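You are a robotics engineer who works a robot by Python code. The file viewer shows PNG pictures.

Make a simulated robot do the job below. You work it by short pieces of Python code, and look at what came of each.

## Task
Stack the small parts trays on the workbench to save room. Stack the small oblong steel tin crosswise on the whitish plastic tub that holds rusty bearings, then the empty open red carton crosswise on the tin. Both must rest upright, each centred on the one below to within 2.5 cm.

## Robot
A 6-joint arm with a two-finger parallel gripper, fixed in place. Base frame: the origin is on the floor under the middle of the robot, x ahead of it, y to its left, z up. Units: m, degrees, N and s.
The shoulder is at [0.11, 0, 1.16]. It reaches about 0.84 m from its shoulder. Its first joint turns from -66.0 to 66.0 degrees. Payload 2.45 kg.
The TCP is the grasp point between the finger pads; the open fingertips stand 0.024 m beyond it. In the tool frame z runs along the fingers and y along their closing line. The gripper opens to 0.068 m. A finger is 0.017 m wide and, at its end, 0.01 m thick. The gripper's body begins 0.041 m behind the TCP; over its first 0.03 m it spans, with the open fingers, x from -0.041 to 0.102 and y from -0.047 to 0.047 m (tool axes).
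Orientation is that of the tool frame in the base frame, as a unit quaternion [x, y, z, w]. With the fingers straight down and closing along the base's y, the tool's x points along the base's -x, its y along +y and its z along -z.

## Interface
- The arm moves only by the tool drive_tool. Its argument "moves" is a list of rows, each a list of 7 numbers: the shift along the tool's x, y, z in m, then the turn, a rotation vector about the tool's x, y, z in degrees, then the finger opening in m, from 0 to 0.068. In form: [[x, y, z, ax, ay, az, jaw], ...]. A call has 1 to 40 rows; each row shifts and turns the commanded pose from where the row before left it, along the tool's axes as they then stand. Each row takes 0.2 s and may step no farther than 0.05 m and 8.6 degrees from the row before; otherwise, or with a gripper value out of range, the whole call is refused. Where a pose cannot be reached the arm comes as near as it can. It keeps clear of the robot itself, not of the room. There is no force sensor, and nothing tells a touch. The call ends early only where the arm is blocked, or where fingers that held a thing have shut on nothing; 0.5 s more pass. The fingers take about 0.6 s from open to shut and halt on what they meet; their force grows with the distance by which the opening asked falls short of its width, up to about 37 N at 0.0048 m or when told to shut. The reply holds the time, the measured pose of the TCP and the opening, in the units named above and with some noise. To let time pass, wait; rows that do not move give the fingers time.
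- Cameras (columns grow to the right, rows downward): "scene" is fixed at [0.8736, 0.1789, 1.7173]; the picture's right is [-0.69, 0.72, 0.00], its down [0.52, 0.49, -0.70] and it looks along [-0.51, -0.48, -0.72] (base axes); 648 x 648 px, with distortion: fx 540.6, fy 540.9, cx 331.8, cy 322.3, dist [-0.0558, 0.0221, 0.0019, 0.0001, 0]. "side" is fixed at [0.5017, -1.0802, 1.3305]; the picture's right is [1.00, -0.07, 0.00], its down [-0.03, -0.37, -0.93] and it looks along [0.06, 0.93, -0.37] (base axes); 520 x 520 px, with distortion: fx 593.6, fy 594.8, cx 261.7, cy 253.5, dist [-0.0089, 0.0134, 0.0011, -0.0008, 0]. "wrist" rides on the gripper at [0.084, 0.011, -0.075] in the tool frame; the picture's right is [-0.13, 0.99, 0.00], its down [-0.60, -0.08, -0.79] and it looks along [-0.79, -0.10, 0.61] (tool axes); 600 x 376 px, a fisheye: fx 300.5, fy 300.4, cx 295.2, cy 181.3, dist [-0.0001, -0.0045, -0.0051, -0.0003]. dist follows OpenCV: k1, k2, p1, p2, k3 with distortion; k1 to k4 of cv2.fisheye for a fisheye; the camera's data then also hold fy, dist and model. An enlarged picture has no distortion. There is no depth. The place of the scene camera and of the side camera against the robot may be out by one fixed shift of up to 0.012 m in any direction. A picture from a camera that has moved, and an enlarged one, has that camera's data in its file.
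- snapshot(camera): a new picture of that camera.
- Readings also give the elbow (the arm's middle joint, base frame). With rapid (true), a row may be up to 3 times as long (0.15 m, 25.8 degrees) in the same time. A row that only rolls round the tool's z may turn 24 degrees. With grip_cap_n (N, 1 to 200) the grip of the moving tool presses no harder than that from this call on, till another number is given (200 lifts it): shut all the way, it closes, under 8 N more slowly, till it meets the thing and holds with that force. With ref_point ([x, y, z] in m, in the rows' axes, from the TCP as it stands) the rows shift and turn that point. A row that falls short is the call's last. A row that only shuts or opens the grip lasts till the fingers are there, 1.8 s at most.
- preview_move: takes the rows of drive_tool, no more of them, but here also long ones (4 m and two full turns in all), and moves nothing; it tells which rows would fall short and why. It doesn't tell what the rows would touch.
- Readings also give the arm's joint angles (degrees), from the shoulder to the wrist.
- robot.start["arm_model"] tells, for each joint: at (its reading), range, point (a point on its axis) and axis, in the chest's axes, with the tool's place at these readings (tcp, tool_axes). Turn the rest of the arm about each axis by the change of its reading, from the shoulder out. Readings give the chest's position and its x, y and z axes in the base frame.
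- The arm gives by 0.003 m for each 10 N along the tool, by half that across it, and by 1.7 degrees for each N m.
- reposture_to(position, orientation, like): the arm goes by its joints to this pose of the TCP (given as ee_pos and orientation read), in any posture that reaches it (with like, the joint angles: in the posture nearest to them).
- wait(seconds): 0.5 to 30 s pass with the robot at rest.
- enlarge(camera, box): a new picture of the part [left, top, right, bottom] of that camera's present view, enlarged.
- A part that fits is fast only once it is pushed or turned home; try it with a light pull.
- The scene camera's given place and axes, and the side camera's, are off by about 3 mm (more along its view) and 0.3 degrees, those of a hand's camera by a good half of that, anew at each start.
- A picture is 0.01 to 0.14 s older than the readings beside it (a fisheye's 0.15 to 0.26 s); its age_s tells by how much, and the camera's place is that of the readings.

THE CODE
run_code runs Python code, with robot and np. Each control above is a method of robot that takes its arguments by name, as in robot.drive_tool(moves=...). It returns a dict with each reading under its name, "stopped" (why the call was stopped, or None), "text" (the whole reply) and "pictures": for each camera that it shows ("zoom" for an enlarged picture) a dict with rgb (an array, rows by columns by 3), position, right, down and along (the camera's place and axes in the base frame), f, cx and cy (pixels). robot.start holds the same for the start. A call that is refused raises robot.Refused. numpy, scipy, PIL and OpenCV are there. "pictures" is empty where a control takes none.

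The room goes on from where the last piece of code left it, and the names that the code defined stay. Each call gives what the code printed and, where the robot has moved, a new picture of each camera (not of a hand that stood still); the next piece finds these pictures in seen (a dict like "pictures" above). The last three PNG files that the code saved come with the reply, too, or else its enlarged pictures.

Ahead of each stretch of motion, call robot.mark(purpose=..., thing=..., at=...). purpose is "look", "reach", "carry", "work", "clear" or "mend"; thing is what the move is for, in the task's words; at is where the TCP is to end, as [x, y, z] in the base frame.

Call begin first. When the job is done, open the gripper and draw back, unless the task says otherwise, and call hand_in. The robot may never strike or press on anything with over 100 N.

Request:
begin()

```text
The code runs in /workdir/runs/start0.
t: 0.0
ee_pos: [0.3126, -0.3941, 1.1999]
orientation: [0.0, 1.0, 0.0, 0.0]
grip_width: 0.068
joint angles: [62.8, 14.7, 0.0, 93.9, 0.0, 71.3, -62.7]
elbow: [0.161, -0.0974, 1.4584]
chest position: [0.1089, -0.0001, 1.1591]
chest axes: [[1.0, 0.0004, 0.0], [-0.0004, 1.0, 0.0], [0.0, 0.0, 1.0]]
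at 0 s; pictures: scene, wrist, side
```

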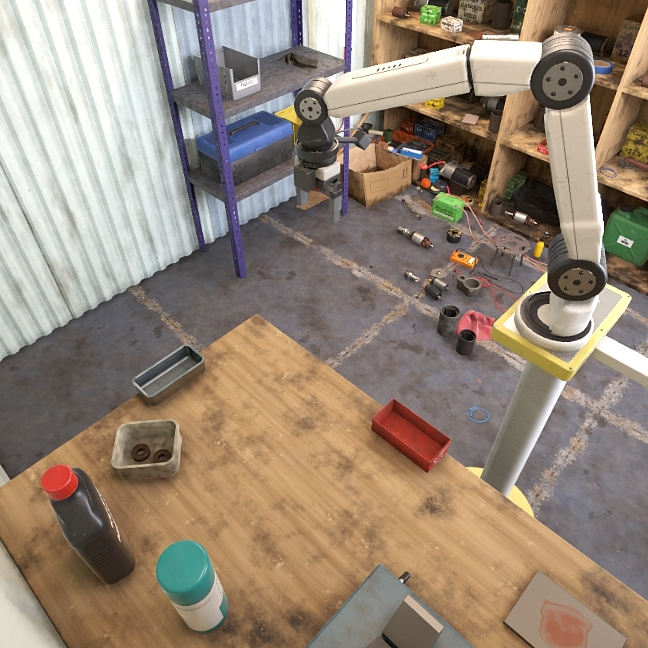

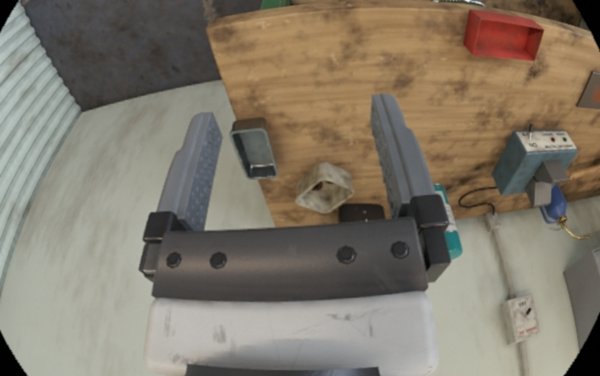

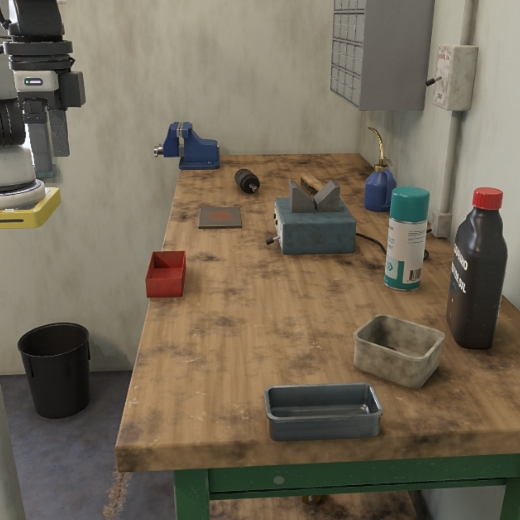

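```python
import json
print(robot.start.keys())
print(robot.start['text'])
print(robot.start['arm_model'])
for k,v in robot.start['pictures'].items():
    print(k,{a:b for a,b in v.items() if a!='rgb'})
z1=robot.enlarge(camera='scene',box=[100,330,230,490])
z2=robot.enlarge(camera='side',box=[250,295,460,460])
z3=robot.enlarge(camera='scene',box=[357,380,467,490])
for z in (z1,z2,z3):
    print(z['text']); print({a:b for a,b in z['pictures']['zoom'].items() if a!='rgb'}, z['pictures']['zoom']['rgb'].shape)
```

```text
dict_keys(['stopped', 'text', 't', 'ee_pos', 'orientation', 'grip_width', 'joint angles', 'elbow', 'chest position', 'chest axes', 'pictures', 'arm_model'])
t: 0.0
ee_pos: [0.3126, -0.3941, 1.1999]
orientation: [0.0, 1.0, 0.0, 0.0]
grip_width: 0.068
joint angles: [62.8, 14.7, 0.0, 93.9, 0.0, 71.3, -62.7]
elbow: [0.161, -0.0974, 1.4584]
chest position: [0.1089, -0.0001, 1.1591]
chest axes: [[1.0, 0.0004, 0.0], [-0.0004, 1.0, 0.0], [0.0, 0.0, 1.0]]
{'at': [62.76, 14.74, 0.0, 93.93, -0.01, 71.3, -62.75], 'range': [[-64.0, 64.0], [-18.0, 155.0], [0.0, 0.0], [2.0, 147.0], [-164.0, 164.0], [-115.0, 115.0], [-172.0, 172.0]], 'point': [[0.0, 0.0, -0.118], [0.0, 0.0, 0.0], [0.0111, -0.0215, 0.0919], [0.0496, -0.0963, 0.2991], [0.1014, -0.197, 0.2911], [0.2026, -0.3935, 0.2164], [0.2026, -0.3936, 0.1504]], 'axis': [[0.0, 0.0, -1.0], [0.8891, 0.4577, 0.0], [0.0, 0.0, 0.0], [0.8891, 0.4577, 0.0], [0.4337, -0.8423, -0.3201], [0.8891, 0.4578, -0.0001], [0.0001, -0.0005, -1.0]], 'slides': [False, False, False, False, False, False, False], 'tcp': [0.2026, -0.3936, 0.0394], 'tool_axes': [[-1.0, 0.0002, -0.0001], [0.0002, 1.0, -0.0005], [0.0001, -0.0005, -1.0]]}
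scene {'position': array([0.8736, 0.1789, 1.7173]), 'right': array([-0.6892,  0.7245,  0.    ]), 'down': array([ 0.5182,  0.493 , -0.6988]), 'along': array([-0.5063, -0.4817, -0.7153]), 'f': 540.6, 'cx': 331.8, 'cy': 322.3, 'fy': 540.9, 'dist': array([-0.0558,  0.0221,  0.0019,  0.0001,  0.    ]), 'model': 'radial', 'age_s': 0.048}
wrist {'position': array([ 0.229 , -0.3816,  1.2737]), 'right': array([ 1.297e-01,  9.915e-01, -4.000e-04]), 'down': array([ 0.6044, -0.0786,  0.7928]), 'along': array([ 0.786 , -0.103 , -0.6096]), 'f': 300.5, 'cx': 295.2, 'cy': 181.3, 'fy': 300.4, 'dist': array([-0.0001, -0.0045, -0.0051, -0.0003]), 'model': 'fisheye', 'age_s': 0.213}
side {'position': array([ 0.5017, -1.0802,  1.3305]), 'right': array([ 0.9976, -0.069 ,  0.    ]), 'down': array([-0.0256, -0.3704, -0.9285]), 'along': array([ 0.064 ,  0.9263, -0.3713]), 'f': 593.6, 'cx': 261.7, 'cy': 253.5, 'fy': 594.8, 'dist': array([-0.0089,  0.0134,  0.0011, -0.0008,  0.    ]), 'model': 'radial', 'age_s': 0.043}
4.00 times; it has an f, cx and cy of its own
{'position': array([0.8736, 0.1789, 1.7173]), 'right': array([-0.6892,  0.7245,  0.    ]), 'down': array([ 0.5182,  0.493 , -0.6988]), 'along': array([-0.5063, -0.4817, -0.7153]), 'f': 2163.4, 'cx': 998.0, 'cy': -30.5, 'age_s': 0.048} (648, 648, 3)
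2.47 times; it has an f, cx and cy of its own
{'position': array([ 0.5017, -1.0802,  1.3305]), 'right': array([ 0.9976, -0.069 ,  0.    ]), 'down': array([-0.0256, -0.3704, -0.9285]), 'along': array([ 0.064 ,  0.9263, -0.3713]), 'f': 1467.6, 'cx': 28.8, 'cy': -46.1, 'age_s': 0.043} (520, 520, 3)
5.84 times; it has an f, cx and cy of its own
{'position': array([0.8736, 0.1789, 1.7173]), 'right': array([-0.6892,  0.7245,  0.    ]), 'down': array([ 0.5182,  0.493 , -0.6988]), 'along': array([-0.5063, -0.4817, -0.7153]), 'f': 3155.4, 'cx': -147.2, 'cy': -336.5, 'age_s': 0.048} (648, 648, 3)
at 0 s; pictures: 002_zoom.png, 003_zoom.png, 004_zoom.png
```

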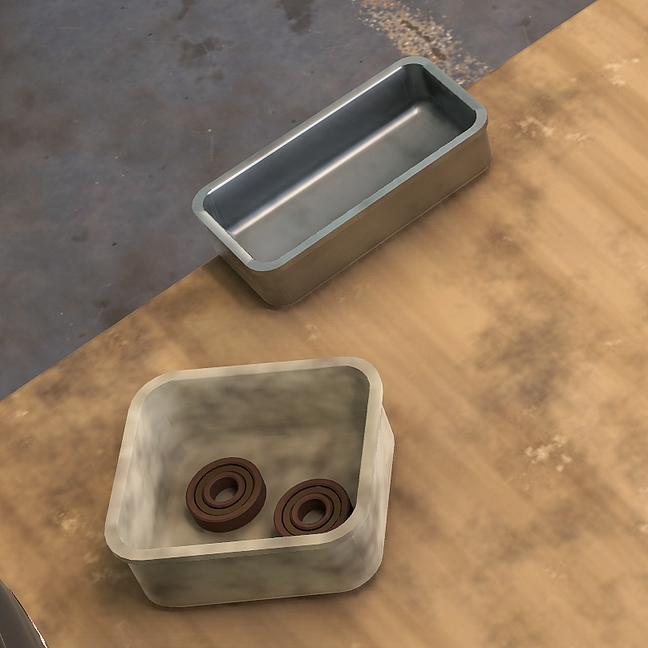

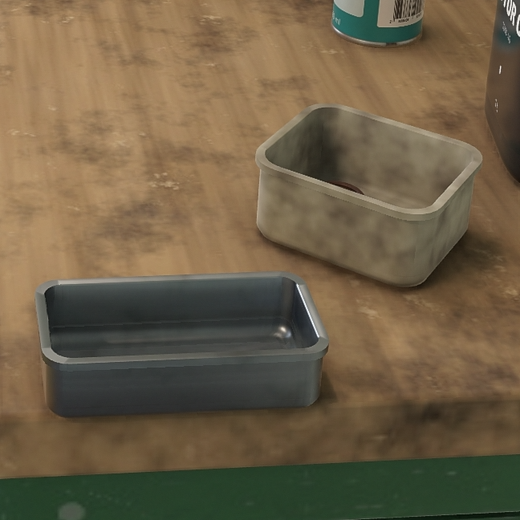

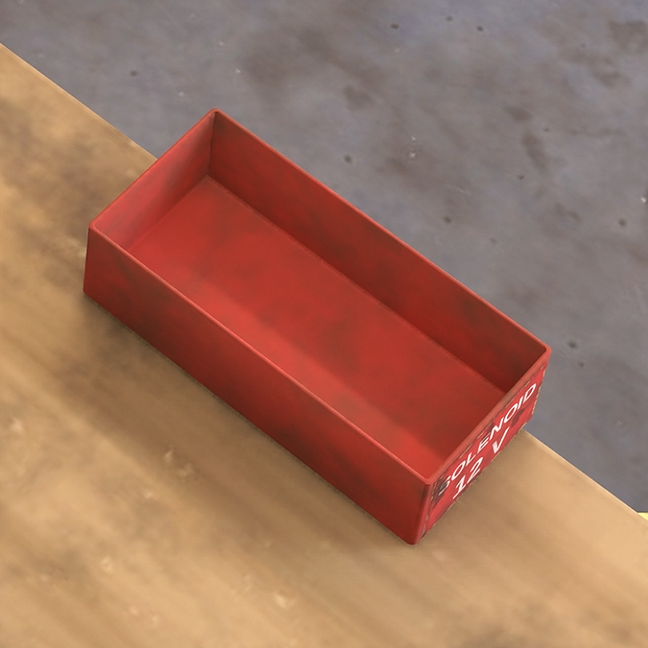

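```python
z4=robot.enlarge(camera='side',box=[122,228,212,318])
z5=robot.enlarge(camera='side',box=[255,340,390,475])
z6=robot.enlarge(camera='side',box=[345,298,453,406])
for z in (z4,z5,z6):
    print(z['text']); print({a:b for a,b in z['pictures']['zoom'].items() if a!='rgb'}, z['pictures']['zoom']['rgb'].shape)
```

```text
5.78 times; it has an f, cx and cy of its own
{'position': array([ 0.5017, -1.0802,  1.3305]), 'right': array([ 0.9976, -0.069 ,  0.    ]), 'down': array([-0.0256, -0.3704, -0.9285]), 'along': array([ 0.064 ,  0.9263, -0.3713]), 'f': 3429.2, 'cx': 806.9, 'cy': 147.7, 'age_s': 0.043} (520, 520, 3)
3.85 times; it has an f, cx and cy of its own
{'position': array([ 0.5017, -1.0802,  1.3305]), 'right': array([ 0.9976, -0.069 ,  0.    ]), 'down': array([-0.0256, -0.3704, -0.9285]), 'along': array([ 0.064 ,  0.9263, -0.3713]), 'f': 2284.0, 'cx': 25.7, 'cy': -331.4, 'age_s': 0.043} (520, 520, 3)
4.80 times; it has an f, cx and cy of its own
{'position': array([ 0.5017, -1.0802,  1.3305]), 'right': array([ 0.9976, -0.069 ,  0.    ]), 'down': array([-0.0256, -0.3704, -0.9285]), 'along': array([ 0.064 ,  0.9263, -0.3713]), 'f': 2849.8, 'cx': -400.0, 'cy': -212.0, 'age_s': 0.043} (520, 520, 3)
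at 0 s; pictures: 005_zoom.png, 006_zoom.png, 007_zoom.png
```

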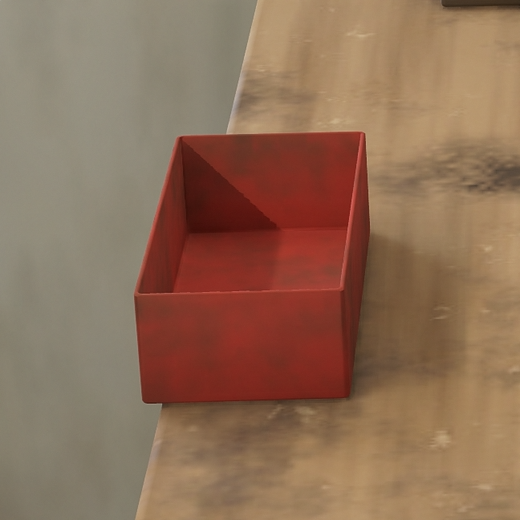

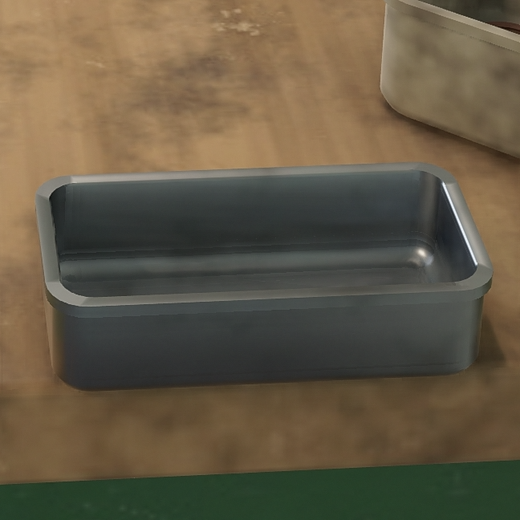

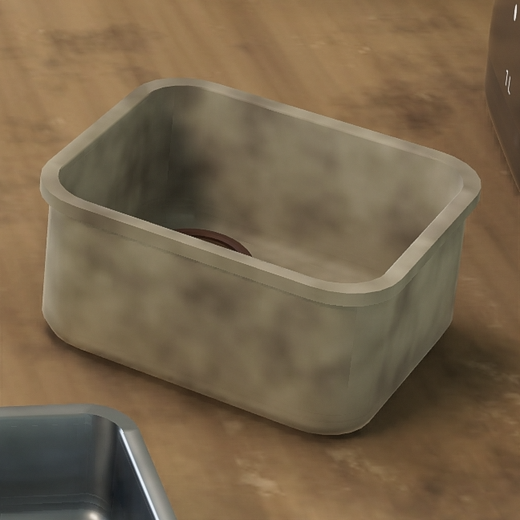

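```python
z7=robot.enlarge(camera='scene',box=[115,320,223,428])
z8=robot.enlarge(camera='scene',box=[93,395,201,503])
z9=robot.enlarge(camera='wrist',box=[220,90,370,240])
for z in (z7,z8,z9):
    print(z['text']); print({a:b for a,b in z['pictures']['zoom'].items() if a!='rgb'}, z['pictures']['zoom']['rgb'].shape)
```

```text
5.90 times; it has an f, cx and cy of its own
{'position': array([0.8736, 0.1789, 1.7173]), 'right': array([-0.6892,  0.7245,  0.    ]), 'down': array([ 0.5182,  0.493 , -0.6988]), 'along': array([-0.5063, -0.4817, -0.7153]), 'f': 3187.2, 'cx': 1290.8, 'cy': 17.2, 'age_s': 0.048} (648, 648, 3)
5.84 times; it has an f, cx and cy of its own
{'position': array([0.8736, 0.1789, 1.7173]), 'right': array([-0.6892,  0.7245,  0.    ]), 'down': array([ 0.5182,  0.493 , -0.6988]), 'along': array([-0.5063, -0.4817, -0.7153]), 'f': 3157.8, 'cx': 1414.9, 'cy': -423.0, 'age_s': 0.048} (648, 648, 3)
3.79 times; it has an f, cx and cy of its own
{'position': array([ 0.229 , -0.3816,  1.2737]), 'right': array([ 1.297e-01,  9.915e-01, -4.000e-04]), 'down': array([ 0.6044, -0.0786,  0.7928]), 'along': array([ 0.786 , -0.103 , -0.6096]), 'f': 1139.1, 'cx': 300.6, 'cy': 367.2, 'age_s': 0.213} (600, 600, 3)
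at 0 s; pictures: 008_zoom.png, 009_zoom.png, 010_zoom.png
```

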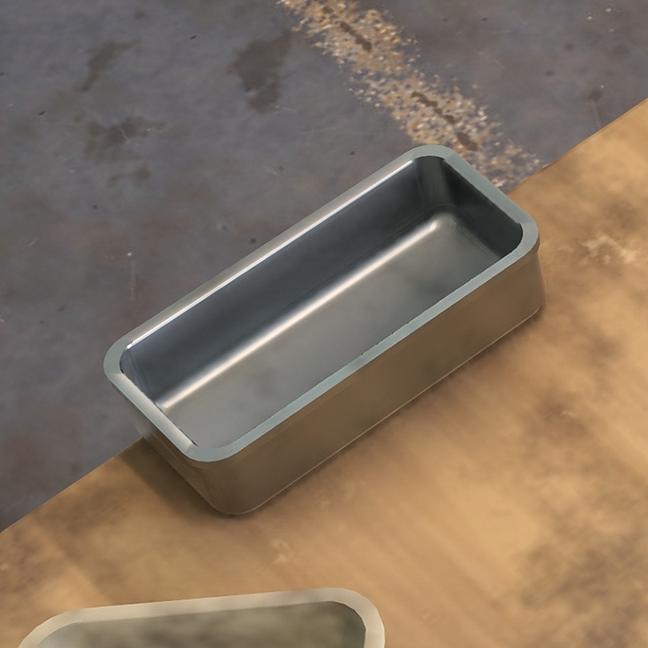

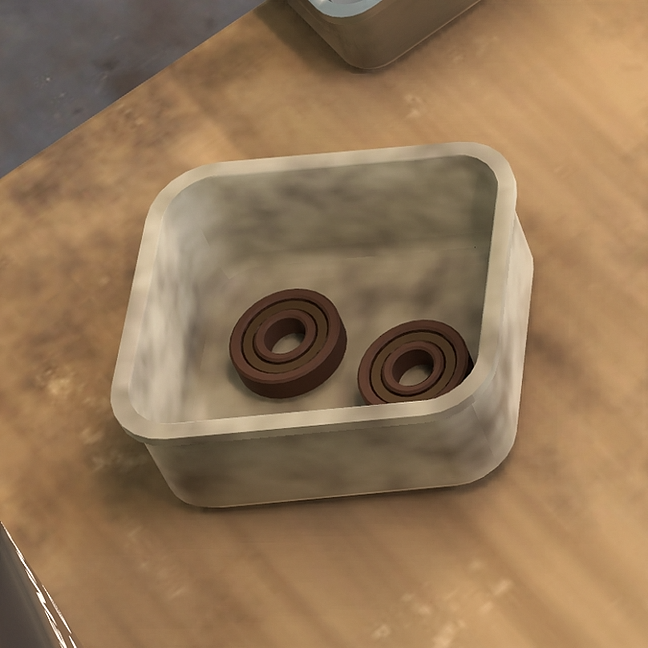

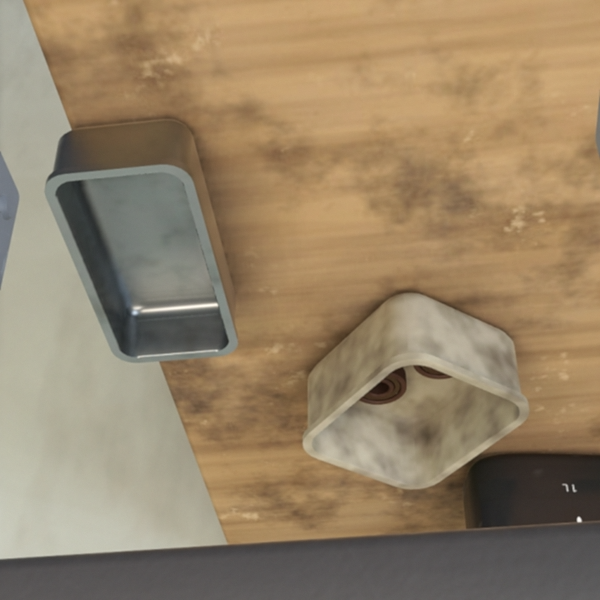

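```python
import cv2
from PIL import Image, ImageDraw
from scipy.optimize import least_squares
from scipy.spatial.transform import Rotation as Rot
Z=lambda z:z['pictures']['zoom']
def ray(c,u,v):
    if 'dist' in c:
        K=np.array([[c['f'],0,c['cx']],[0,c['fy'],c['cy']],[0,0,1]])
        p=np.array([[[u,v]]],float)
        if c['model']=='fisheye': x,y=cv2.fisheye.undistortPoints(p,K,np.array(c['dist']))[0,0]
        else: x,y=cv2.undistortPoints(p,K,np.array(c['dist']))[0,0]
    else: x,y=(u-c['cx'])/c['f'],(v-c['cy'])/c['f']
    d=c['along']+x*c['right']+y*c['down']
    return np.array(c['position']),d/np.linalg.norm(d)
def proj(c,P):
    P=np.atleast_2d(P)-c['position']
    X=np.stack([P@c['right'],P@c['down'],P@c['along']],1)
    if 'dist' in c:
        K=np.array([[c['f'],0,c['cx']],[0,c['fy'],c['cy']],[0,0,1]])
        if c['model']=='fisheye': return cv2.fisheye.projectPoints(X[None],np.zeros(3),np.zeros(3),K,np.array(c['dist']))[0].reshape(-1,2)
        return cv2.projectPoints(X,np.zeros(3),np.zeros(3),K,np.array(c['dist']))[0].reshape(-1,2)
    return np.stack([c['cx']+c['f']*X[:,0]/X[:,2],c['cy']+c['f']*X[:,1]/X[:,2]],1)
def tri(obs):
    A=np.zeros((3,3));b=np.zeros(3);rs=[ray(*o) for o in obs]
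    for o,d in rs:
        M=np.eye(3)-np.outer(d,d);A+=M;b+=M@o
    P=np.linalg.solve(A,b)
    return P,[round(float(np.linalg.norm(np.cross(P-o,d))),4) for o,d in rs]
def onz(c,u,v,z):
    o,d=ray(c,u,v);return o+d*(z-o[2])/d[2]
np.set_printoptions(precision=4,suppress=True)
print('carton')
for a,b in [((216,109),(135,293)),((90,226),(344,289)),((429,484),(365,132)),((551,348),(179,136)),((84,292),(349,397))]:
    print(tri([(Z(z3),*a),(Z(z4),*b)]))
def rr(p,n=12,m=30):
    x,y,z,th,L,W,r=p
    pts=[]
    for k,(sx,sy) in enumerate([(1,1),(-1,1),(-1,-1),(1,-1)]):
        for a in np.linspace(k*np.pi/2,(k+1)*np.pi/2,n):
            pts.append([sx*(L/2-r)+r*np.cos(a),sy*(W/2-r)+r*np.sin(a)])
    pts=np.array(pts);c,s=np.cos(th),np.sin(th)
    return np.stack([x+c*pts[:,0]-s*pts[:,1],y+s*pts[:,0]+c*pts[:,1],np.full(len(pts),z)],1)
def sd(p,P):
    x,y,z,th,L,W,r=p;c,s=np.cos(th),np.sin(th)
    dx,dy=P[0]-x,P[1]-y
    q=np.abs([c*dx+s*dy,-s*dx+c*dy])-np.array([L/2-r,W/2-r])
    return np.linalg.norm(np.maximum(q,0))+min(max(q),0)-r
def fit(obs,p0):
    f=lambda p:[sd(p,onz(c,u,v,p[2])) for c,pts in obs for u,v in pts]
    r=least_squares(f,p0,x_scale=[1,1,1,10,1,1,1]);return r.x,np.sqrt(np.mean(r.fun**2))
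tin_obs=[(Z(z7),[(104,366),(114,344),(260,248),(410,151),(432,145),(455,152),(495,186),(532,219),(538,236),(528,254),(380,354),(228,457),(205,462),(185,454),(145,416),(110,381)]),
(Z(z5),[(37,195),(47,181),(70,176),(240,169),(415,163),(440,168),(457,183),(475,228),(492,268),(488,283),(465,290),(270,298),(85,306),(58,300),(46,286),(41,240)]),
(Z(z9),[(46,188),(52,177),(66,173),(120,168),(165,164),(184,169),(193,182),(215,262),(237,340),(234,351),(222,356),(180,359),(135,362),(120,359),(111,350),(80,276)])]
tub_obs=[(Z(z8),[(215,162),(340,152),(465,142),(497,150),(515,180),(507,275),(495,370),(478,399),(445,413),(300,426),(160,438),(125,428),(111,398),(128,310),(147,215),(170,181)]),
(Z(z6),[(170,79),(200,82),(320,116),(455,157),(481,183),(474,200),(435,243),(395,284),(350,294),(315,289),(190,247),(70,205),(41,180),(50,160),(95,123),(140,87)]),
(Z(z9),[(303,441),(312,426),(350,392),(390,359),(410,352),(430,356),(475,374),(520,394),(528,408),(520,422),(480,453),(440,482),(415,489),(390,485),(350,471),(312,455)])]
tin,e=fit(tin_obs,[0.6,-0.43,0.9,0,0.12,0.055,0.01]);print('tin',tin,np.degrees(tin[3]),e)
tub,e=fit(tub_obs,[0.72,-0.3,0.92,-0.7,0.11,0.085,0.015]);print('tub',tub,np.degrees(tub[3]),e)
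for ob,p in((tin_obs,tin),(tub_obs,tub)):
    for idx in([0,1],[0,2],[1,2]):
        q,e=fit([ob[i] for i in idx],p);print(idx,q,np.degrees(q[3]),e)
```

```text
carton
(array([ 0.3679, -0.1452,  0.9148]), [0.0004, 0.0004])
(array([ 0.4287, -0.1454,  0.9146]), [0.0002, 0.0002])
(array([ 0.4287, -0.019 ,  0.9148]), [0.0001, 0.0001])
(array([ 0.368 , -0.0195,  0.9152]), [0.0, 0.0])
(array([ 0.4286, -0.1453,  0.879 ]), [0.0, 0.0])
tin [ 0.6127 -0.5035  0.9129  0.0111  0.1315  0.0643 -0.016 ] 0.635329166691114 0.0011255250902101645
tub [ 0.3341 -0.0539  0.9279 -0.692   1.1491  0.0765 -0.0477] -39.64684476102773 0.010394853156791761
[0, 1] [ 0.6125 -0.5033  0.9127  0.0127  0.1317  0.0647 -0.016 ] 0.7289140189415624 0.001136045991706651
[0, 2] [ 0.6127 -0.5033  0.9131  0.0099  0.1315  0.0642 -0.016 ] 0.5698178772474127 0.0011410995053054685
[1, 2] [ 0.6127 -0.5038  0.9131  0.011   0.1312  0.0641 -0.016 ] 0.6298227584732292 0.0010349509739946113
[0, 1] [ 0.6919 -0.3532  0.9275 -0.6536  0.2166  0.0768 -0.0477] -37.44755161581706 0.010128747094391991
[0, 2] [ 0.047   0.2     0.9292 -0.7053  1.9128  0.0771 -0.0477] -40.40853839154571 0.010262733145860061
[1, 2] [ 0.3676 -0.0637  0.9273 -0.7196  1.0865  0.076  -0.0477] -41.23130412267624 0.010541482713733515
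at 0 s; pictures: none, as the robot has not moved
```

```python
def fit(obs,p0):
    f=lambda p:[sd(p,onz(c,u,v,p[2])) for c,pts in obs for u,v in pts]
    p0=np.array(p0,float)
    P=np.array([onz(c,u,v,p0[2]) for c,pts in obs for u,v in pts]); p0[:2]=P.mean(0)[:2]
    r=least_squares(f,p0,x_scale=[1,1,1,10,1,1,1],bounds=([-2,-2,0.8,-7,0.05,0.03,0.0],[2,2,1.4,7,0.2,0.12,0.025]));return r.x,np.sqrt(np.mean(r.fun**2))
tin,e=fit(tin_obs,[0.61,-0.5,0.913,0,0.13,0.06,0.01]);print('tin',tin,np.degrees(tin[3]),e)
tub,e=fit(tub_obs,[0.72,-0.3,0.927,-0.7,0.11,0.085,0.015]);print('tub',tub,np.degrees(tub[3]),e)
for ob,p in((tin_obs,tin),(tub_obs,tub)):
    for idx in([0,1],[0,2],[1,2]):
        q,e=fit([ob[i] for i in idx],p);print(idx,q,np.degrees(q[3]),e)
S=robot.start['pictures']
print('bottle cap',tri([(S['scene'],57,478),(S['side'],488,191)]))
print('can cap',tri([(S['scene'],183,565),(S['side'],411,191)]))
for u,v in[(448,335),(462,347),(490,349),(497,338)]: print('bottle foot side',onz(S['side'],u,v,0.879))
for u,v in[(134,566),(112,584),(98,578)]: print('bottle foot scene',onz(S['scene'],u,v,0.879))
print('tin bottom', [onz(Z(z7),u,v,0.88) for u,v in[(260,506),(400,410),(535,314)]],[onz(Z(z5),u,v,0.88) for u,v in[(90,390),(270,383),(450,374)]],[onz(Z(z9),u,v,0.88) for u,v in[(80,128),(170,118)]])
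print('tub bottom', [onz(Z(z8),u,v,0.88) for u,v in[(220,507),(460,485)]],[onz(Z(z6),u,v,0.88) for u,v in[(75,347),(300,430)]])
print('table corner',tri([(S['scene'],257,314),(S['side'],116,447)]))
za=robot.enlarge(camera='scene',box=[20,440,240,648])
zb=robot.enlarge(camera='side',box=[0,0,200,200])
zc=robot.enlarge(camera='scene',box=[260,80,410,230])
```

```text
tin [ 0.6128 -0.5034  0.9128 -0.0041  0.1329  0.0652  0.0109] -0.2347168585861019 0.000510098484041047
tub [ 0.7366 -0.3858  0.9271 -0.7027  0.1067  0.0911  0.0174] -40.259167606597465 0.0011532385423602008
[0, 1] [ 0.6125 -0.5031  0.9125 -0.0035  0.1333  0.0656  0.0113] -0.20067846771913572 0.00023970636221304576
[0, 2] [ 0.6128 -0.5032  0.9131 -0.0036  0.1328  0.0651  0.0111] -0.20905338525445008 0.0005606194120270638
[1, 2] [ 0.6128 -0.5039  0.9131 -0.0042  0.1324  0.065   0.0107] -0.24152684094227703 0.00033241823355263824
[0, 1] [ 0.7371 -0.3852  0.9272 -0.7091  0.1061  0.0908  0.0171] -40.62793270651919 0.0005089479761244449
[0, 2] [ 0.7368 -0.3865  0.926  -0.7027  0.1074  0.0917  0.0182] -40.26216706717996 0.0009566429007377025
[1, 2] [ 0.7359 -0.3866  0.9277 -0.6959  0.1069  0.0913  0.0185] -39.869715456778 0.0012270884386262717
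bottle cap (array([ 0.8746, -0.2975,  1.1026]), [0.0004, 0.0004])
can cap (array([ 0.8236, -0.1175,  1.0527]), [0.001, 0.001])
bottle foot side [ 0.8404 -0.3069  0.879 ]
bottle foot side [ 0.8483 -0.3429  0.879 ]
bottle foot side [ 0.8871 -0.3512  0.879 ]
bottle foot side [ 0.9113 -0.3209  0.879 ]
bottle foot scene [ 0.8626 -0.2471  0.879 ]
bottle foot scene [ 0.9003 -0.248   0.879 ]
bottle foot scene [ 0.9105 -0.2708  0.879 ]
tin bottom [array([ 0.666 , -0.4731,  0.88  ]), array([ 0.6126, -0.4724,  0.88  ]), array([ 0.5575, -0.473 ,  0.88  ])] [array([ 0.5586, -0.5329,  0.88  ]), array([ 0.6125, -0.5335,  0.88  ]), array([ 0.667 , -0.5332,  0.88  ])] [array([ 0.5506, -0.5229,  0.88  ]), array([ 0.5503, -0.4819,  0.88  ])]
tub bottom [array([ 0.7892, -0.3762,  0.88  ]), array([ 0.7375, -0.332 ,  0.88  ])] [array([ 0.6851, -0.3947,  0.88  ]), array([ 0.7371, -0.4392,  0.88  ])]
table corner (array([ 0.3739, -0.5249,  0.8763]), [0.0002, 0.0002])
at 0 s; pictures: 011_zoom.png, 012_zoom.png, 013_zoom.png
```

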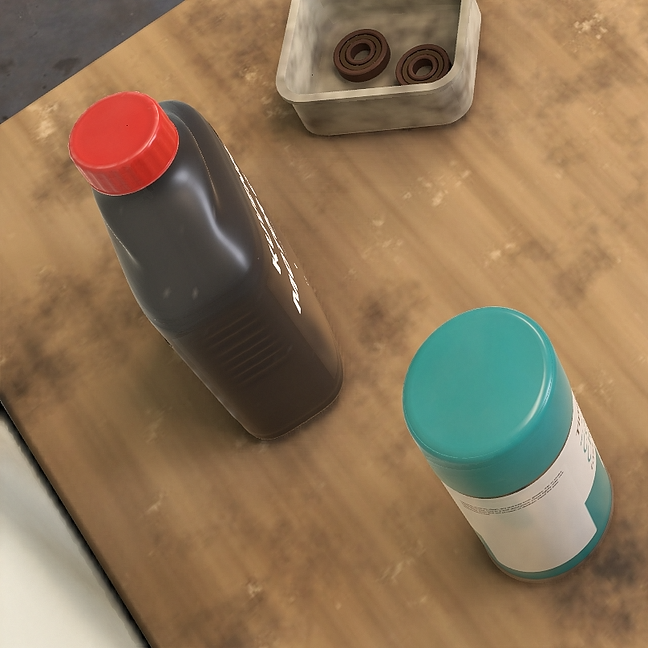

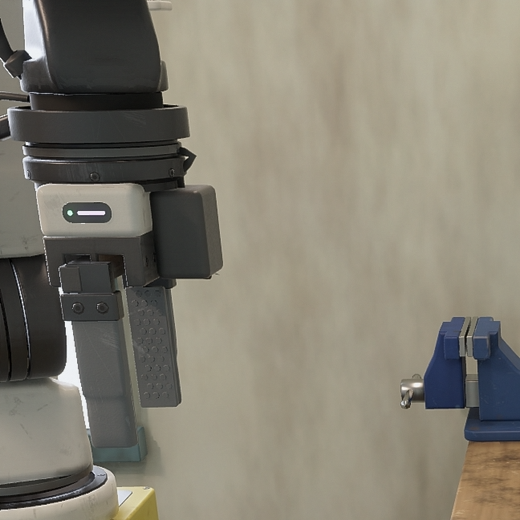

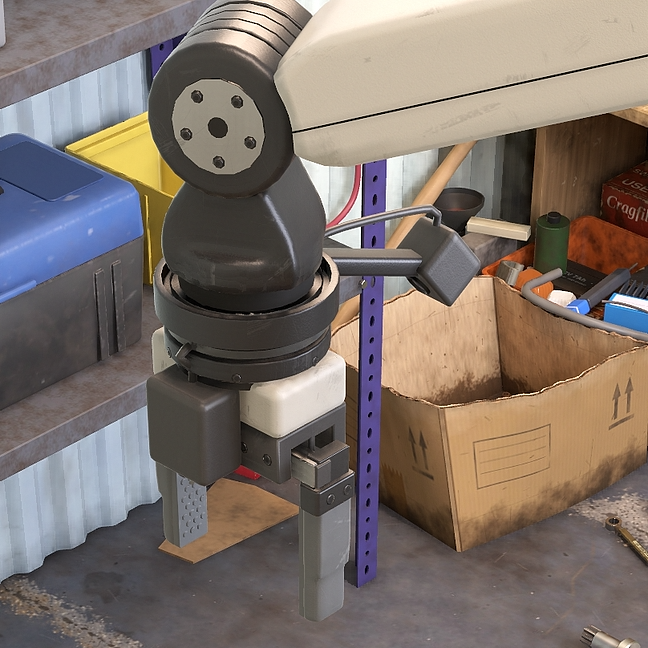

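```python
AM=robot.start['arm_model'];CH=np.array([0.11,0,1.16])
def fk(q):
    R=np.eye(3);t=np.zeros(3);pts=[]
    for i in range(7):
        a=np.array(AM['axis'][i]);p=np.array(AM['point'][i])
        pts.append(R@p+t+CH)
        if np.linalg.norm(a)<0.5: continue
        Ri=Rot.from_rotvec(a/np.linalg.norm(a)*np.radians(q[i]-AM['at'][i])).as_matrix()
        t=t+R@(p-Ri@p);R=R@Ri
    return R@np.array(AM['tcp'])+t+CH,R@np.array(AM['tool_axes']).T,np.array(pts)
def ik(p,R,q0):
    idx=[0,1,3,4,5,6]
    def f(x):
        q=np.zeros(7);q[idx]=x;pp,RR,_=fk(q)
        return np.r_[(pp-p)*5,Rot.from_matrix(RR@R.T).as_rotvec()]
    r=least_squares(f,np.array(q0,float)[idx]);q=np.zeros(7);q[idx]=r.x
    return q,np.linalg.norm(r.fun)
R0=np.diag([-1.,1,-1])
def ori(az,lean):
    # az: heading of -tool x; lean>0: fingers point toward that heading (camera underneath)
    return Rot.from_euler('z',az,degrees=True).as_matrix()@Rot.from_euler('y',-lean,degrees=True).as_matrix()@R0
u=lambda a:np.array([np.cos(np.radians(a)),np.sin(np.radians(a)),0])
tubc=np.array([0.7368,-0.3858,0])
for lean in (26,28,30,33):
  for top in (0,1):
    print('lean',lean,'top',top)
    for nm,p,az in [('tin pick',np.array([0.5485,-0.498,0.913]),-90),('tin place',tubc-0.064*u(49.7)-0.005*u(-40.3)+[0,0,0.96],-40.3),('cart pick',np.array([0.398,-0.077,0.912]),-90),('cart place',tubc-0.005*u(-40.3)+[0,0,0.992],-40.3)]:
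        R=ori(az+180,-lean) if top else ori(az,lean)
        q,e=ik(p,R,[30,60,0,60,0,50,-130 if top else 40]);print('  ',nm,np.round(q,1),round(e,4))
zw=robot.enlarge(camera='wrist',box=[455,0,555,80])
zs=robot.enlarge(camera='side',box=[10,95,100,185])
zt=robot.enlarge(camera='scene',box=[265,125,373,233])
```

```text
lean 26 top 0
   tin pick [ 43.8  70.    0.   54.2 -28.9  40.9  65.8] 0.0
   tin place [36.1 75.9  0.  34.  -2.6 44.2  5.6] 0.0
   cart pick [ -0.1  34.5   0.  136.  -71.2  27.6 159.1] 0.0
   cart place [30.5 76.4  0.  27.7 -5.5 50.4 12.3] 0.0
lean 26 top 1
   tin pick [  43.8   70.     0.    54.2  -28.9   40.9 -114.2] 0.0
   tin place [  36.1   75.9    0.    34.    -2.6   44.1 -174.3] 0.0
   cart pick [ -0.1  34.5   0.  136.  -71.2  27.6 -20.9] 0.0
   cart place [  30.5   76.4    0.    27.7   -5.6   50.4 -167.6] 0.0
lean 28 top 0
   tin pick [ 43.4  69.5   0.   55.7 -32.5  39.4  69.3] 0.0
   tin place [36.1 74.1  0.  38.1 -3.1 39.9  6.1] 0.0
   cart pick [ -1.2  35.1   0.  135.8 -72.4  29.5 161.4] 0.0
   cart place [30.4 73.9  0.  33.  -6.5 45.7 13.2] 0.0
lean 28 top 1
   tin pick [  43.4   69.5    0.    55.7  -32.5   39.4 -110.7] 0.0
   tin place [  36.1   74.1    0.    38.1   -3.1   39.9 -173.9] 0.0
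   cart pick [ -1.2  35.1   0.  135.8 -72.4  29.5 -18.7] 0.0
   cart place [  30.4   73.9    0.    33.    -6.5   45.7 -166.7] 0.0
lean 30 top 0
   tin pick [ 43.   69.1   0.   57.1 -36.4  38.1  72.9] 0.0
   tin place [36.  72.6  0.  41.5 -3.6 36.   6.6] 0.0
   cart pick [ -2.3  35.8   0.  135.6 -73.4  31.4 163.3] 0.0
   cart place [30.4 72.   0.  37.2 -7.5 41.5 14.3] 0.0
lean 30 top 1
   tin pick [  43.    69.1    0.    57.1  -36.3   38.1 -107.1] 0.0
   tin place [  36.    72.6    0.    41.5   -3.6   36.  -173.4] 0.0
   cart pick [ -2.3  35.8   0.  135.6 -73.3  31.4 -16.7] 0.0
   cart place [  30.3   72.     0.    37.2   -7.5   41.5 -165.7] 0.0
lean 33 top 0
   tin pick [ 42.5  68.7   0.   59.1 -42.5  36.5  78.8] 0.0
   tin place [36.  70.8  0.  46.  -4.6 30.4  7.6] 0.0
   cart pick [ -3.8  36.8   0.  135.2 -74.4  34.3 165.9] 0.0
   cart place [30.2 69.7  0.  42.3 -9.4 35.7 16.1] 0.0
lean 33 top 1
   tin pick [  42.5   68.7    0.    59.   -42.5   36.5 -101.2] 0.0
   tin place [  36.    70.8    0.    46.    -4.6   30.4 -172.4] 0.0
   cart pick [ -3.9  36.8   0.  135.2 -74.4  34.4 -14.1] 0.0
   cart place [  30.2   69.7    0.    42.3   -9.4   35.7 -163.9] 0.0
at 0 s; pictures: 014_zoom.png, 015_zoom.png, 016_zoom.png
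```

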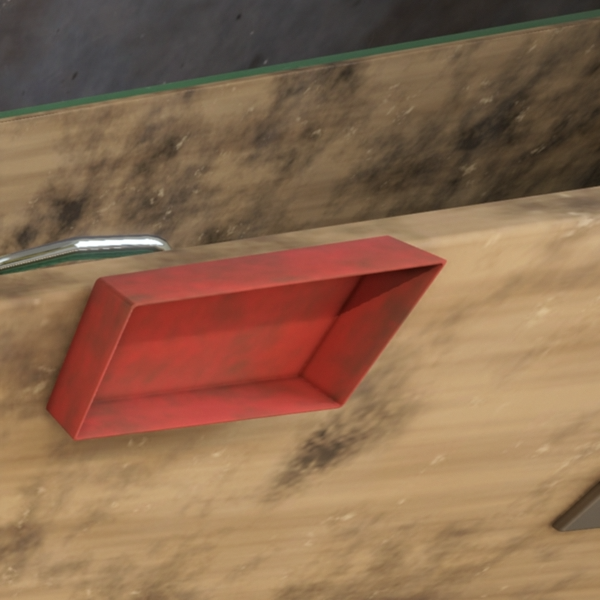

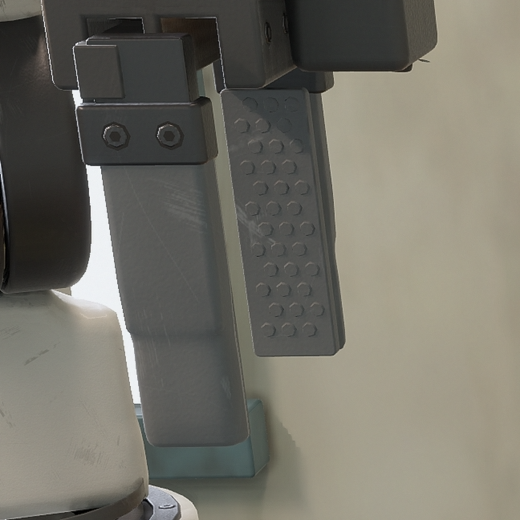

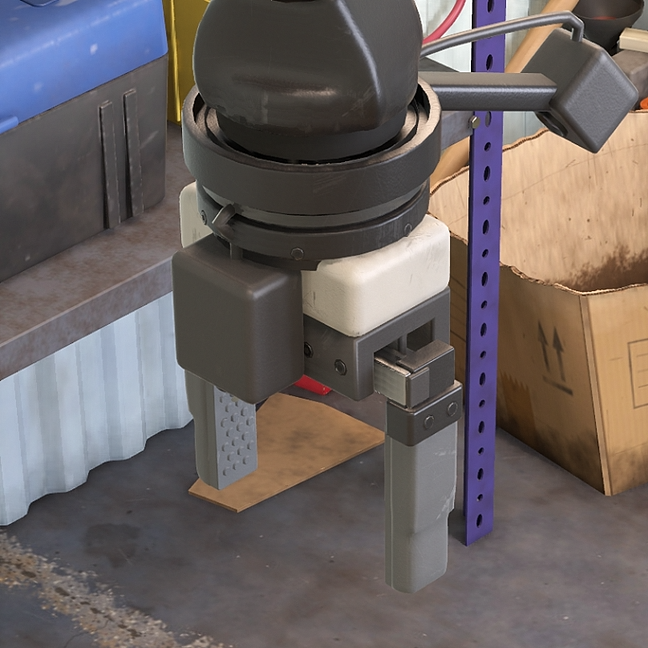

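```python
print('+y finger inner +x tip',tri([(Z(zs),336,356),(Z(zt),386,585)]),'expect',[0.3126+0.0085,-0.3938+0.034,1.1997-0.024])
T=np.array([0.3126,-0.3938,1.1997])
for sx in(-1,1):
  for sy in(-1,1):
    P=T+[sx*0.0085,sy*0.034,-0.024];print(sx,sy,proj(Z(zs),P),proj(Z(zt),P),proj(S['wrist'],P))
cc=np.array([[0.3679,-0.1452,0.9148],[0.4287,-0.1454,0.9146],[0.4287,-0.019,0.9148],[0.368,-0.0195,0.9152]])
print(proj(Z(zw),cc),Z(zw)['f'])
for a,P in zip([(133,305),(76,439),(341,406),(445,262)],cc): print(onz(Z(zw),*a,0.9148)-P)
# camera housing corners seen in scene zoom, on planes of constant y
def ony(c,u_,v,y):
    o,d=ray(c,u_,v);return o+d*(y-o[1])/d[1]
for a in[(594,153),(639,97),(553,110),(598,53)]:
    print(R0.T@(ony(Z(zt),*a,T[1]+0.025)-T))
```

```text
+y finger inner +x tip (array([ 0.3171, -0.3564,  1.173 ]), [0.0001, 0.0001]) expect [0.3211, -0.3598, 1.1757]
-1 -1 [[175.7119 424.9655]] [[245.2249 464.6161]] [[211.3165 114.5634]]
-1 1 [[266.0914 347.2109]] [[407.9476 554.1232]] [[372.2563  97.8332]]
1 -1 [[267.1229 423.4939]] [[204.8483 487.5449]] [[222.8251 141.9448]]
1 1 [[349.2915 345.9878]] [[367.6551 578.6939]] [[370.4765 128.1242]]
[[146.85   297.0065]
 [ 84.4427 435.0838]
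 [356.5038 401.6419]
 [464.9417 252.4958]] 681.7
[ 0.0025 -0.0046  0.    ]
[ 0.0014 -0.0036  0.0002]
[ 0.0013 -0.0062  0.    ]
[ 0.0028 -0.0052 -0.0004]
[ 0.0956  0.025  -0.0659]
[ 0.1146  0.025  -0.076 ]
[ 0.0768  0.025  -0.0861]
[ 0.0953  0.025  -0.0963]
at 0 s; pictures: none, as the robot has not moved
```

```python
from scipy.spatial.transform import Slerp
from math import comb
cmd={'p':np.array(robot.start['ee_pos'],float),'R':Rot.from_quat(robot.start['orientation']).as_matrix(),'j':0.068}
last=robot.start
def plan(ctrl,R1,j1=None,vmax=0.04,wmax=7.5,rs=(0,1),js=(0,1),nmin=3):
    C=np.array([cmd['p']]+[np.array(c,float) for c in ctrl]);n=len(C)-1
    tt=np.linspace(0,1,400)
    B=sum(comb(n,i)*(tt**i*(1-tt)**(n-i))[:,None]*C[i] for i in range(n+1))
    L=np.r_[0,np.cumsum(np.linalg.norm(np.diff(B,axis=0),axis=1))];L=L/L[-1] if L[-1]>1e-9 else tt
    sl=Slerp([0,1],Rot.from_matrix([cmd['R'],R1]));j0=cmd['j'];j1=j0 if j1 is None else j1
    for N in range(nmin,41):
        t=np.arange(1,N+1)/N
        g=np.linspace(0,1,501);v=np.sin(np.pi/2*np.clip(np.minimum(g,1-g)/0.3,0,1));sg=np.cumsum(v);sg=(sg-sg[0])/(sg[-1]-sg[0])
        s=np.interp(t,g,sg)
        P=np.stack([np.interp(s,L,B[:,k]) for k in range(3)],1)
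        Rs=sl(np.clip((s-rs[0])/(rs[1]-rs[0]),0,1)).as_matrix()
        J=j0+(j1-j0)*np.clip((s-js[0])/(js[1]-js[0]),0,1)
        rows=[];p,R=cmd['p'],cmd['R']
        for pi,Ri,ji in zip(P,Rs,J):
            rows.append([*(R.T@(pi-p)),*np.degrees(Rot.from_matrix(R.T@Ri).as_rotvec()),float(np.clip(ji,0,0.068))]);p,R=pi,Ri
        A=np.array(rows)
        if np.linalg.norm(A[:,:3],axis=1).max()<=vmax and np.linalg.norm(A[:,3:6],axis=1).max()<=wmax: break
    return dict(rows=A.tolist(),P=P,Rs=Rs,j=j1)
def check(pl):
    q=last['joint angles']
    for p,R in zip(pl['P'],pl['Rs']):
        q,e=ik(p,R,q);print(p,np.round(q,1),round(e,4))
    print(robot.preview_move(moves=pl['rows'])['text'])
def go(pl,**k):
    global last
    r=robot.drive_tool(moves=pl['rows'],**k);last=r
    cmd.update(p=pl['P'][-1],R=pl['Rs'][-1],j=pl['j'])
    print(r['text']);print('stopped',r['stopped'],'err',np.array(r['ee_pos'])-cmd['p'],np.degrees((Rot.from_quat(r['orientation'])*Rot.from_matrix(cmd['R']).inv()).as_rotvec()))
    return r
LEAN=28
Rp=ori(-90,LEAN)
g1=np.array([0.5510,-0.5005,0.9145])
h1=g1-0.05*Rp[:,2]
pl=plan([h1-0.12*Rp[:,2],h1],Rp,0.03,rs=(0,0.92),js=(0.2,0.8))
check(pl)
```

```text
[ 0.3159 -0.3945  1.198 ] [ 62.5  15.    0.   93.8   0.1  70.8 -61.5] 0.0
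[ 0.3254 -0.3956  1.1925] [ 61.6  15.7   0.   93.8   0.4  69.1 -57.8] 0.0
[ 0.3402 -0.3974  1.1839] [ 60.1  16.8   0.   93.9   0.6  66.4 -51.9] 0.0
[ 0.3589 -0.3999  1.1725] [ 58.3  18.4   0.   93.8   0.6  62.9 -44.3] 0.0
[ 0.3798 -0.4029  1.1593] [ 56.2  20.3   0.   93.5   0.1  58.9 -35.5] 0.0
[ 0.4011 -0.4064  1.1451] [ 54.1  22.6   0.   92.9  -1.   54.9 -26. ] 0.0
[ 0.422  -0.4102  1.1304] [ 52.   25.2   0.   91.9  -2.7  51.2 -16.1] 0.0
[ 0.4423 -0.4145  1.1151] [50.  28.1  0.  90.6 -5.1 47.8 -5.6] 0.0
[ 0.462  -0.4193  1.0991] [48.1 31.3  0.  88.8 -8.3 44.9  5.3] 0.0
[ 0.4809 -0.4247  1.0822] [ 46.3  34.8   0.   86.4 -12.   42.6  16.7] 0.0
[ 0.4986 -0.4307  1.0644] [ 44.7  38.7   0.   83.6 -16.3  41.   28.3] 0.0
[ 0.5149 -0.4377  1.0456] [ 43.3  42.9   0.   80.2 -20.7  40.1  39.9] 0.0
[ 0.5291 -0.4456  1.0256] [ 42.2  47.4   0.   76.3 -25.1  40.   51.3] 0.0
[ 0.5402 -0.4544  1.0052] [ 41.5  52.    0.   72.  -29.1  40.4  61.6] 0.0
[ 0.5471 -0.463   0.9864] [ 41.1  56.2   0.   68.1 -32.2  41.1  70.1] 0.0
[ 0.5502 -0.4704  0.9714] [ 41.4  59.2   0.   65.2 -32.5  41.   70.7] 0.0
[ 0.5509 -0.4753  0.9618] [ 41.7  61.    0.   63.5 -32.5  40.8  70.5] 0.0
[ 0.551  -0.477   0.9586] [ 41.8  61.6   0.   63.  -32.5  40.7  70.4] 0.0
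every row is in reach
at 0 s; pictures: scene, wrist, side
```

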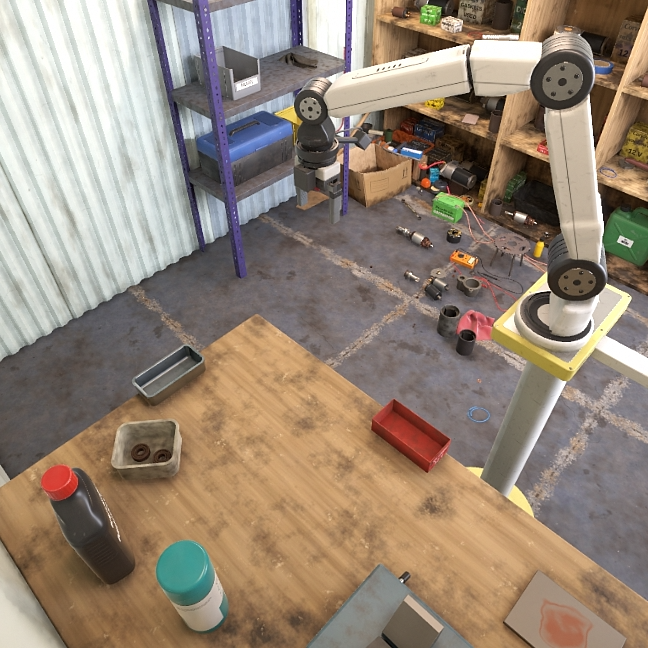

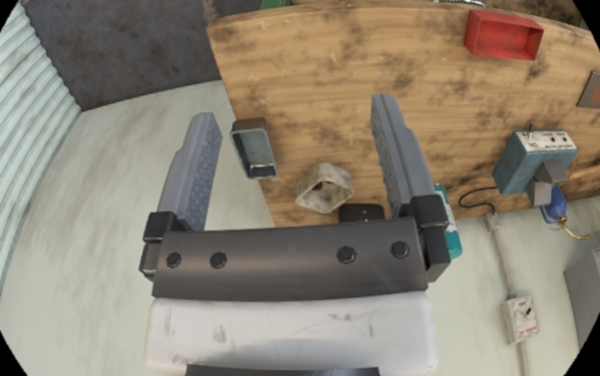

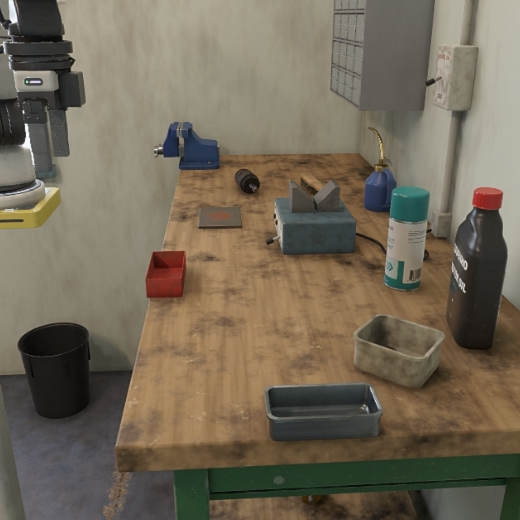

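```python
robot.mark(purpose='reach',thing='small oblong steel tin',at=g1.tolist())
r=go(pl)
a1=robot.enlarge(camera='side',box=[220,310,400,460])
a2=robot.enlarge(camera='scene',box=[120,290,240,410])
```

```text
t: 4.0
ee_pos: [0.5509, -0.4758, 0.9585]
orientation: [0.686, 0.687, -0.17, 0.172]
grip_width: 0.0309
joint angles: [41.7, 61.4, 0.0, 63.3, -32.3, 40.5, 70.3]
elbow: [0.329, -0.1937, 1.2871]
joints allow a turn about the tool's z of: [100.0, -240.0]
chest position: [0.1089, -0.0001, 1.1591]
chest axes: [[1.0, 0.0, 0.0], [0.0, 1.0, 0.0], [0.0, 0.0, 1.0]]
stopped None err [-0.0001  0.0012 -0.0001] [ 0.0257 -0.1376  0.1178]
at 4 s; pictures: scene, wrist, side, 020_zoom.png, 021_zoom.png
```

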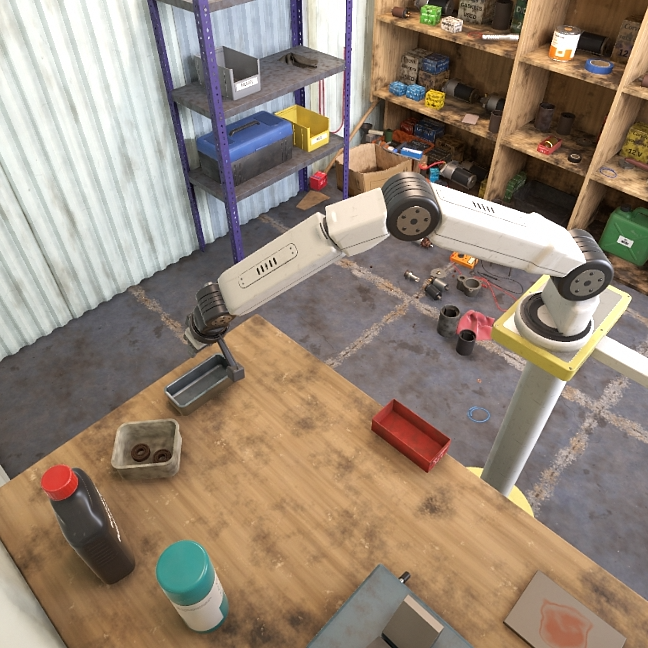

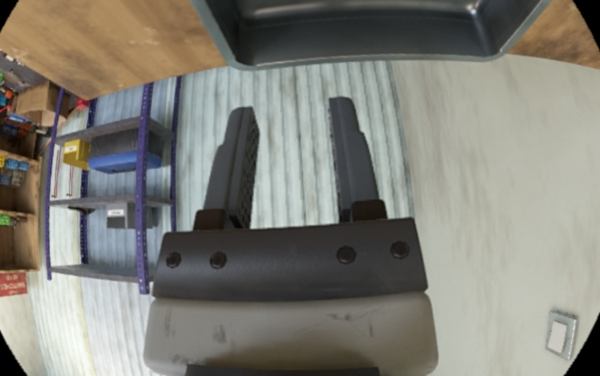

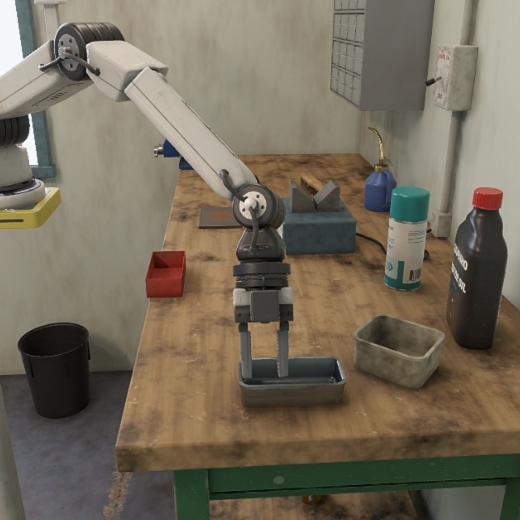

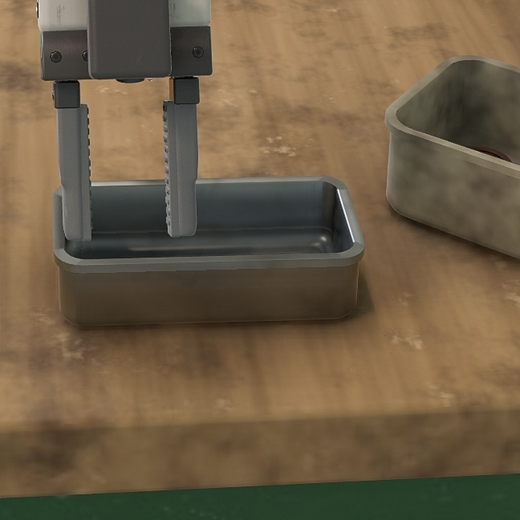

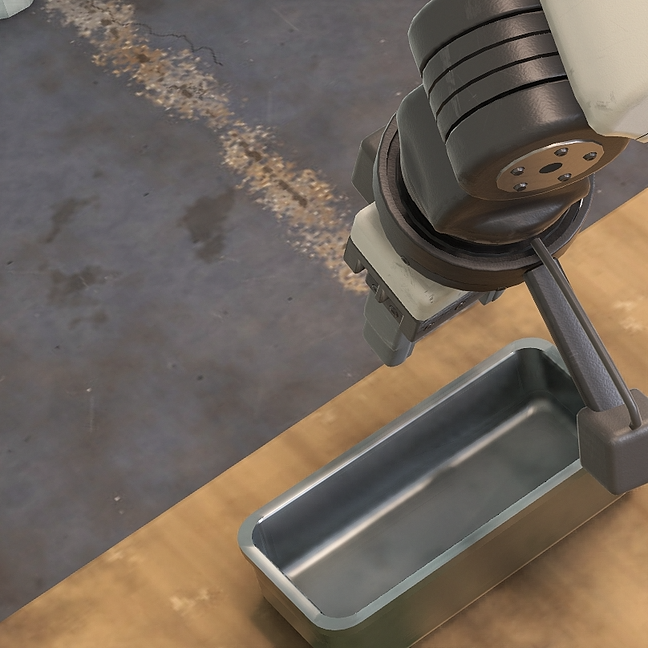

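```python
b1=robot.enlarge(camera='scene',box=[147,330,255,438])
b2=robot.enlarge(camera='side',box=[228,315,358,445])
for n in('scene','side'):
    s=robot.snapshot(camera=n)['pictures'][n]
    d=np.abs(cv2.GaussianBlur(s['rgb'].astype(float),(0,0),1)-cv2.GaussianBlur(S[n]['rgb'].astype(float),(0,0),1)).max(2)
    globals()['d_'+n]=np.clip(d*4,0,255).astype(np.uint8)
Image.fromarray(Z(b1)['rgb']).save('b1.png');Image.fromarray(Z(b2)['rgb']).save('b2.png')
Image.fromarray(np.hstack([d_scene,cv2.resize(d_side,(648,648))])).save('diff.png')
```

```text
at 4 s; pictures: b1.png, b2.png, diff.png
```

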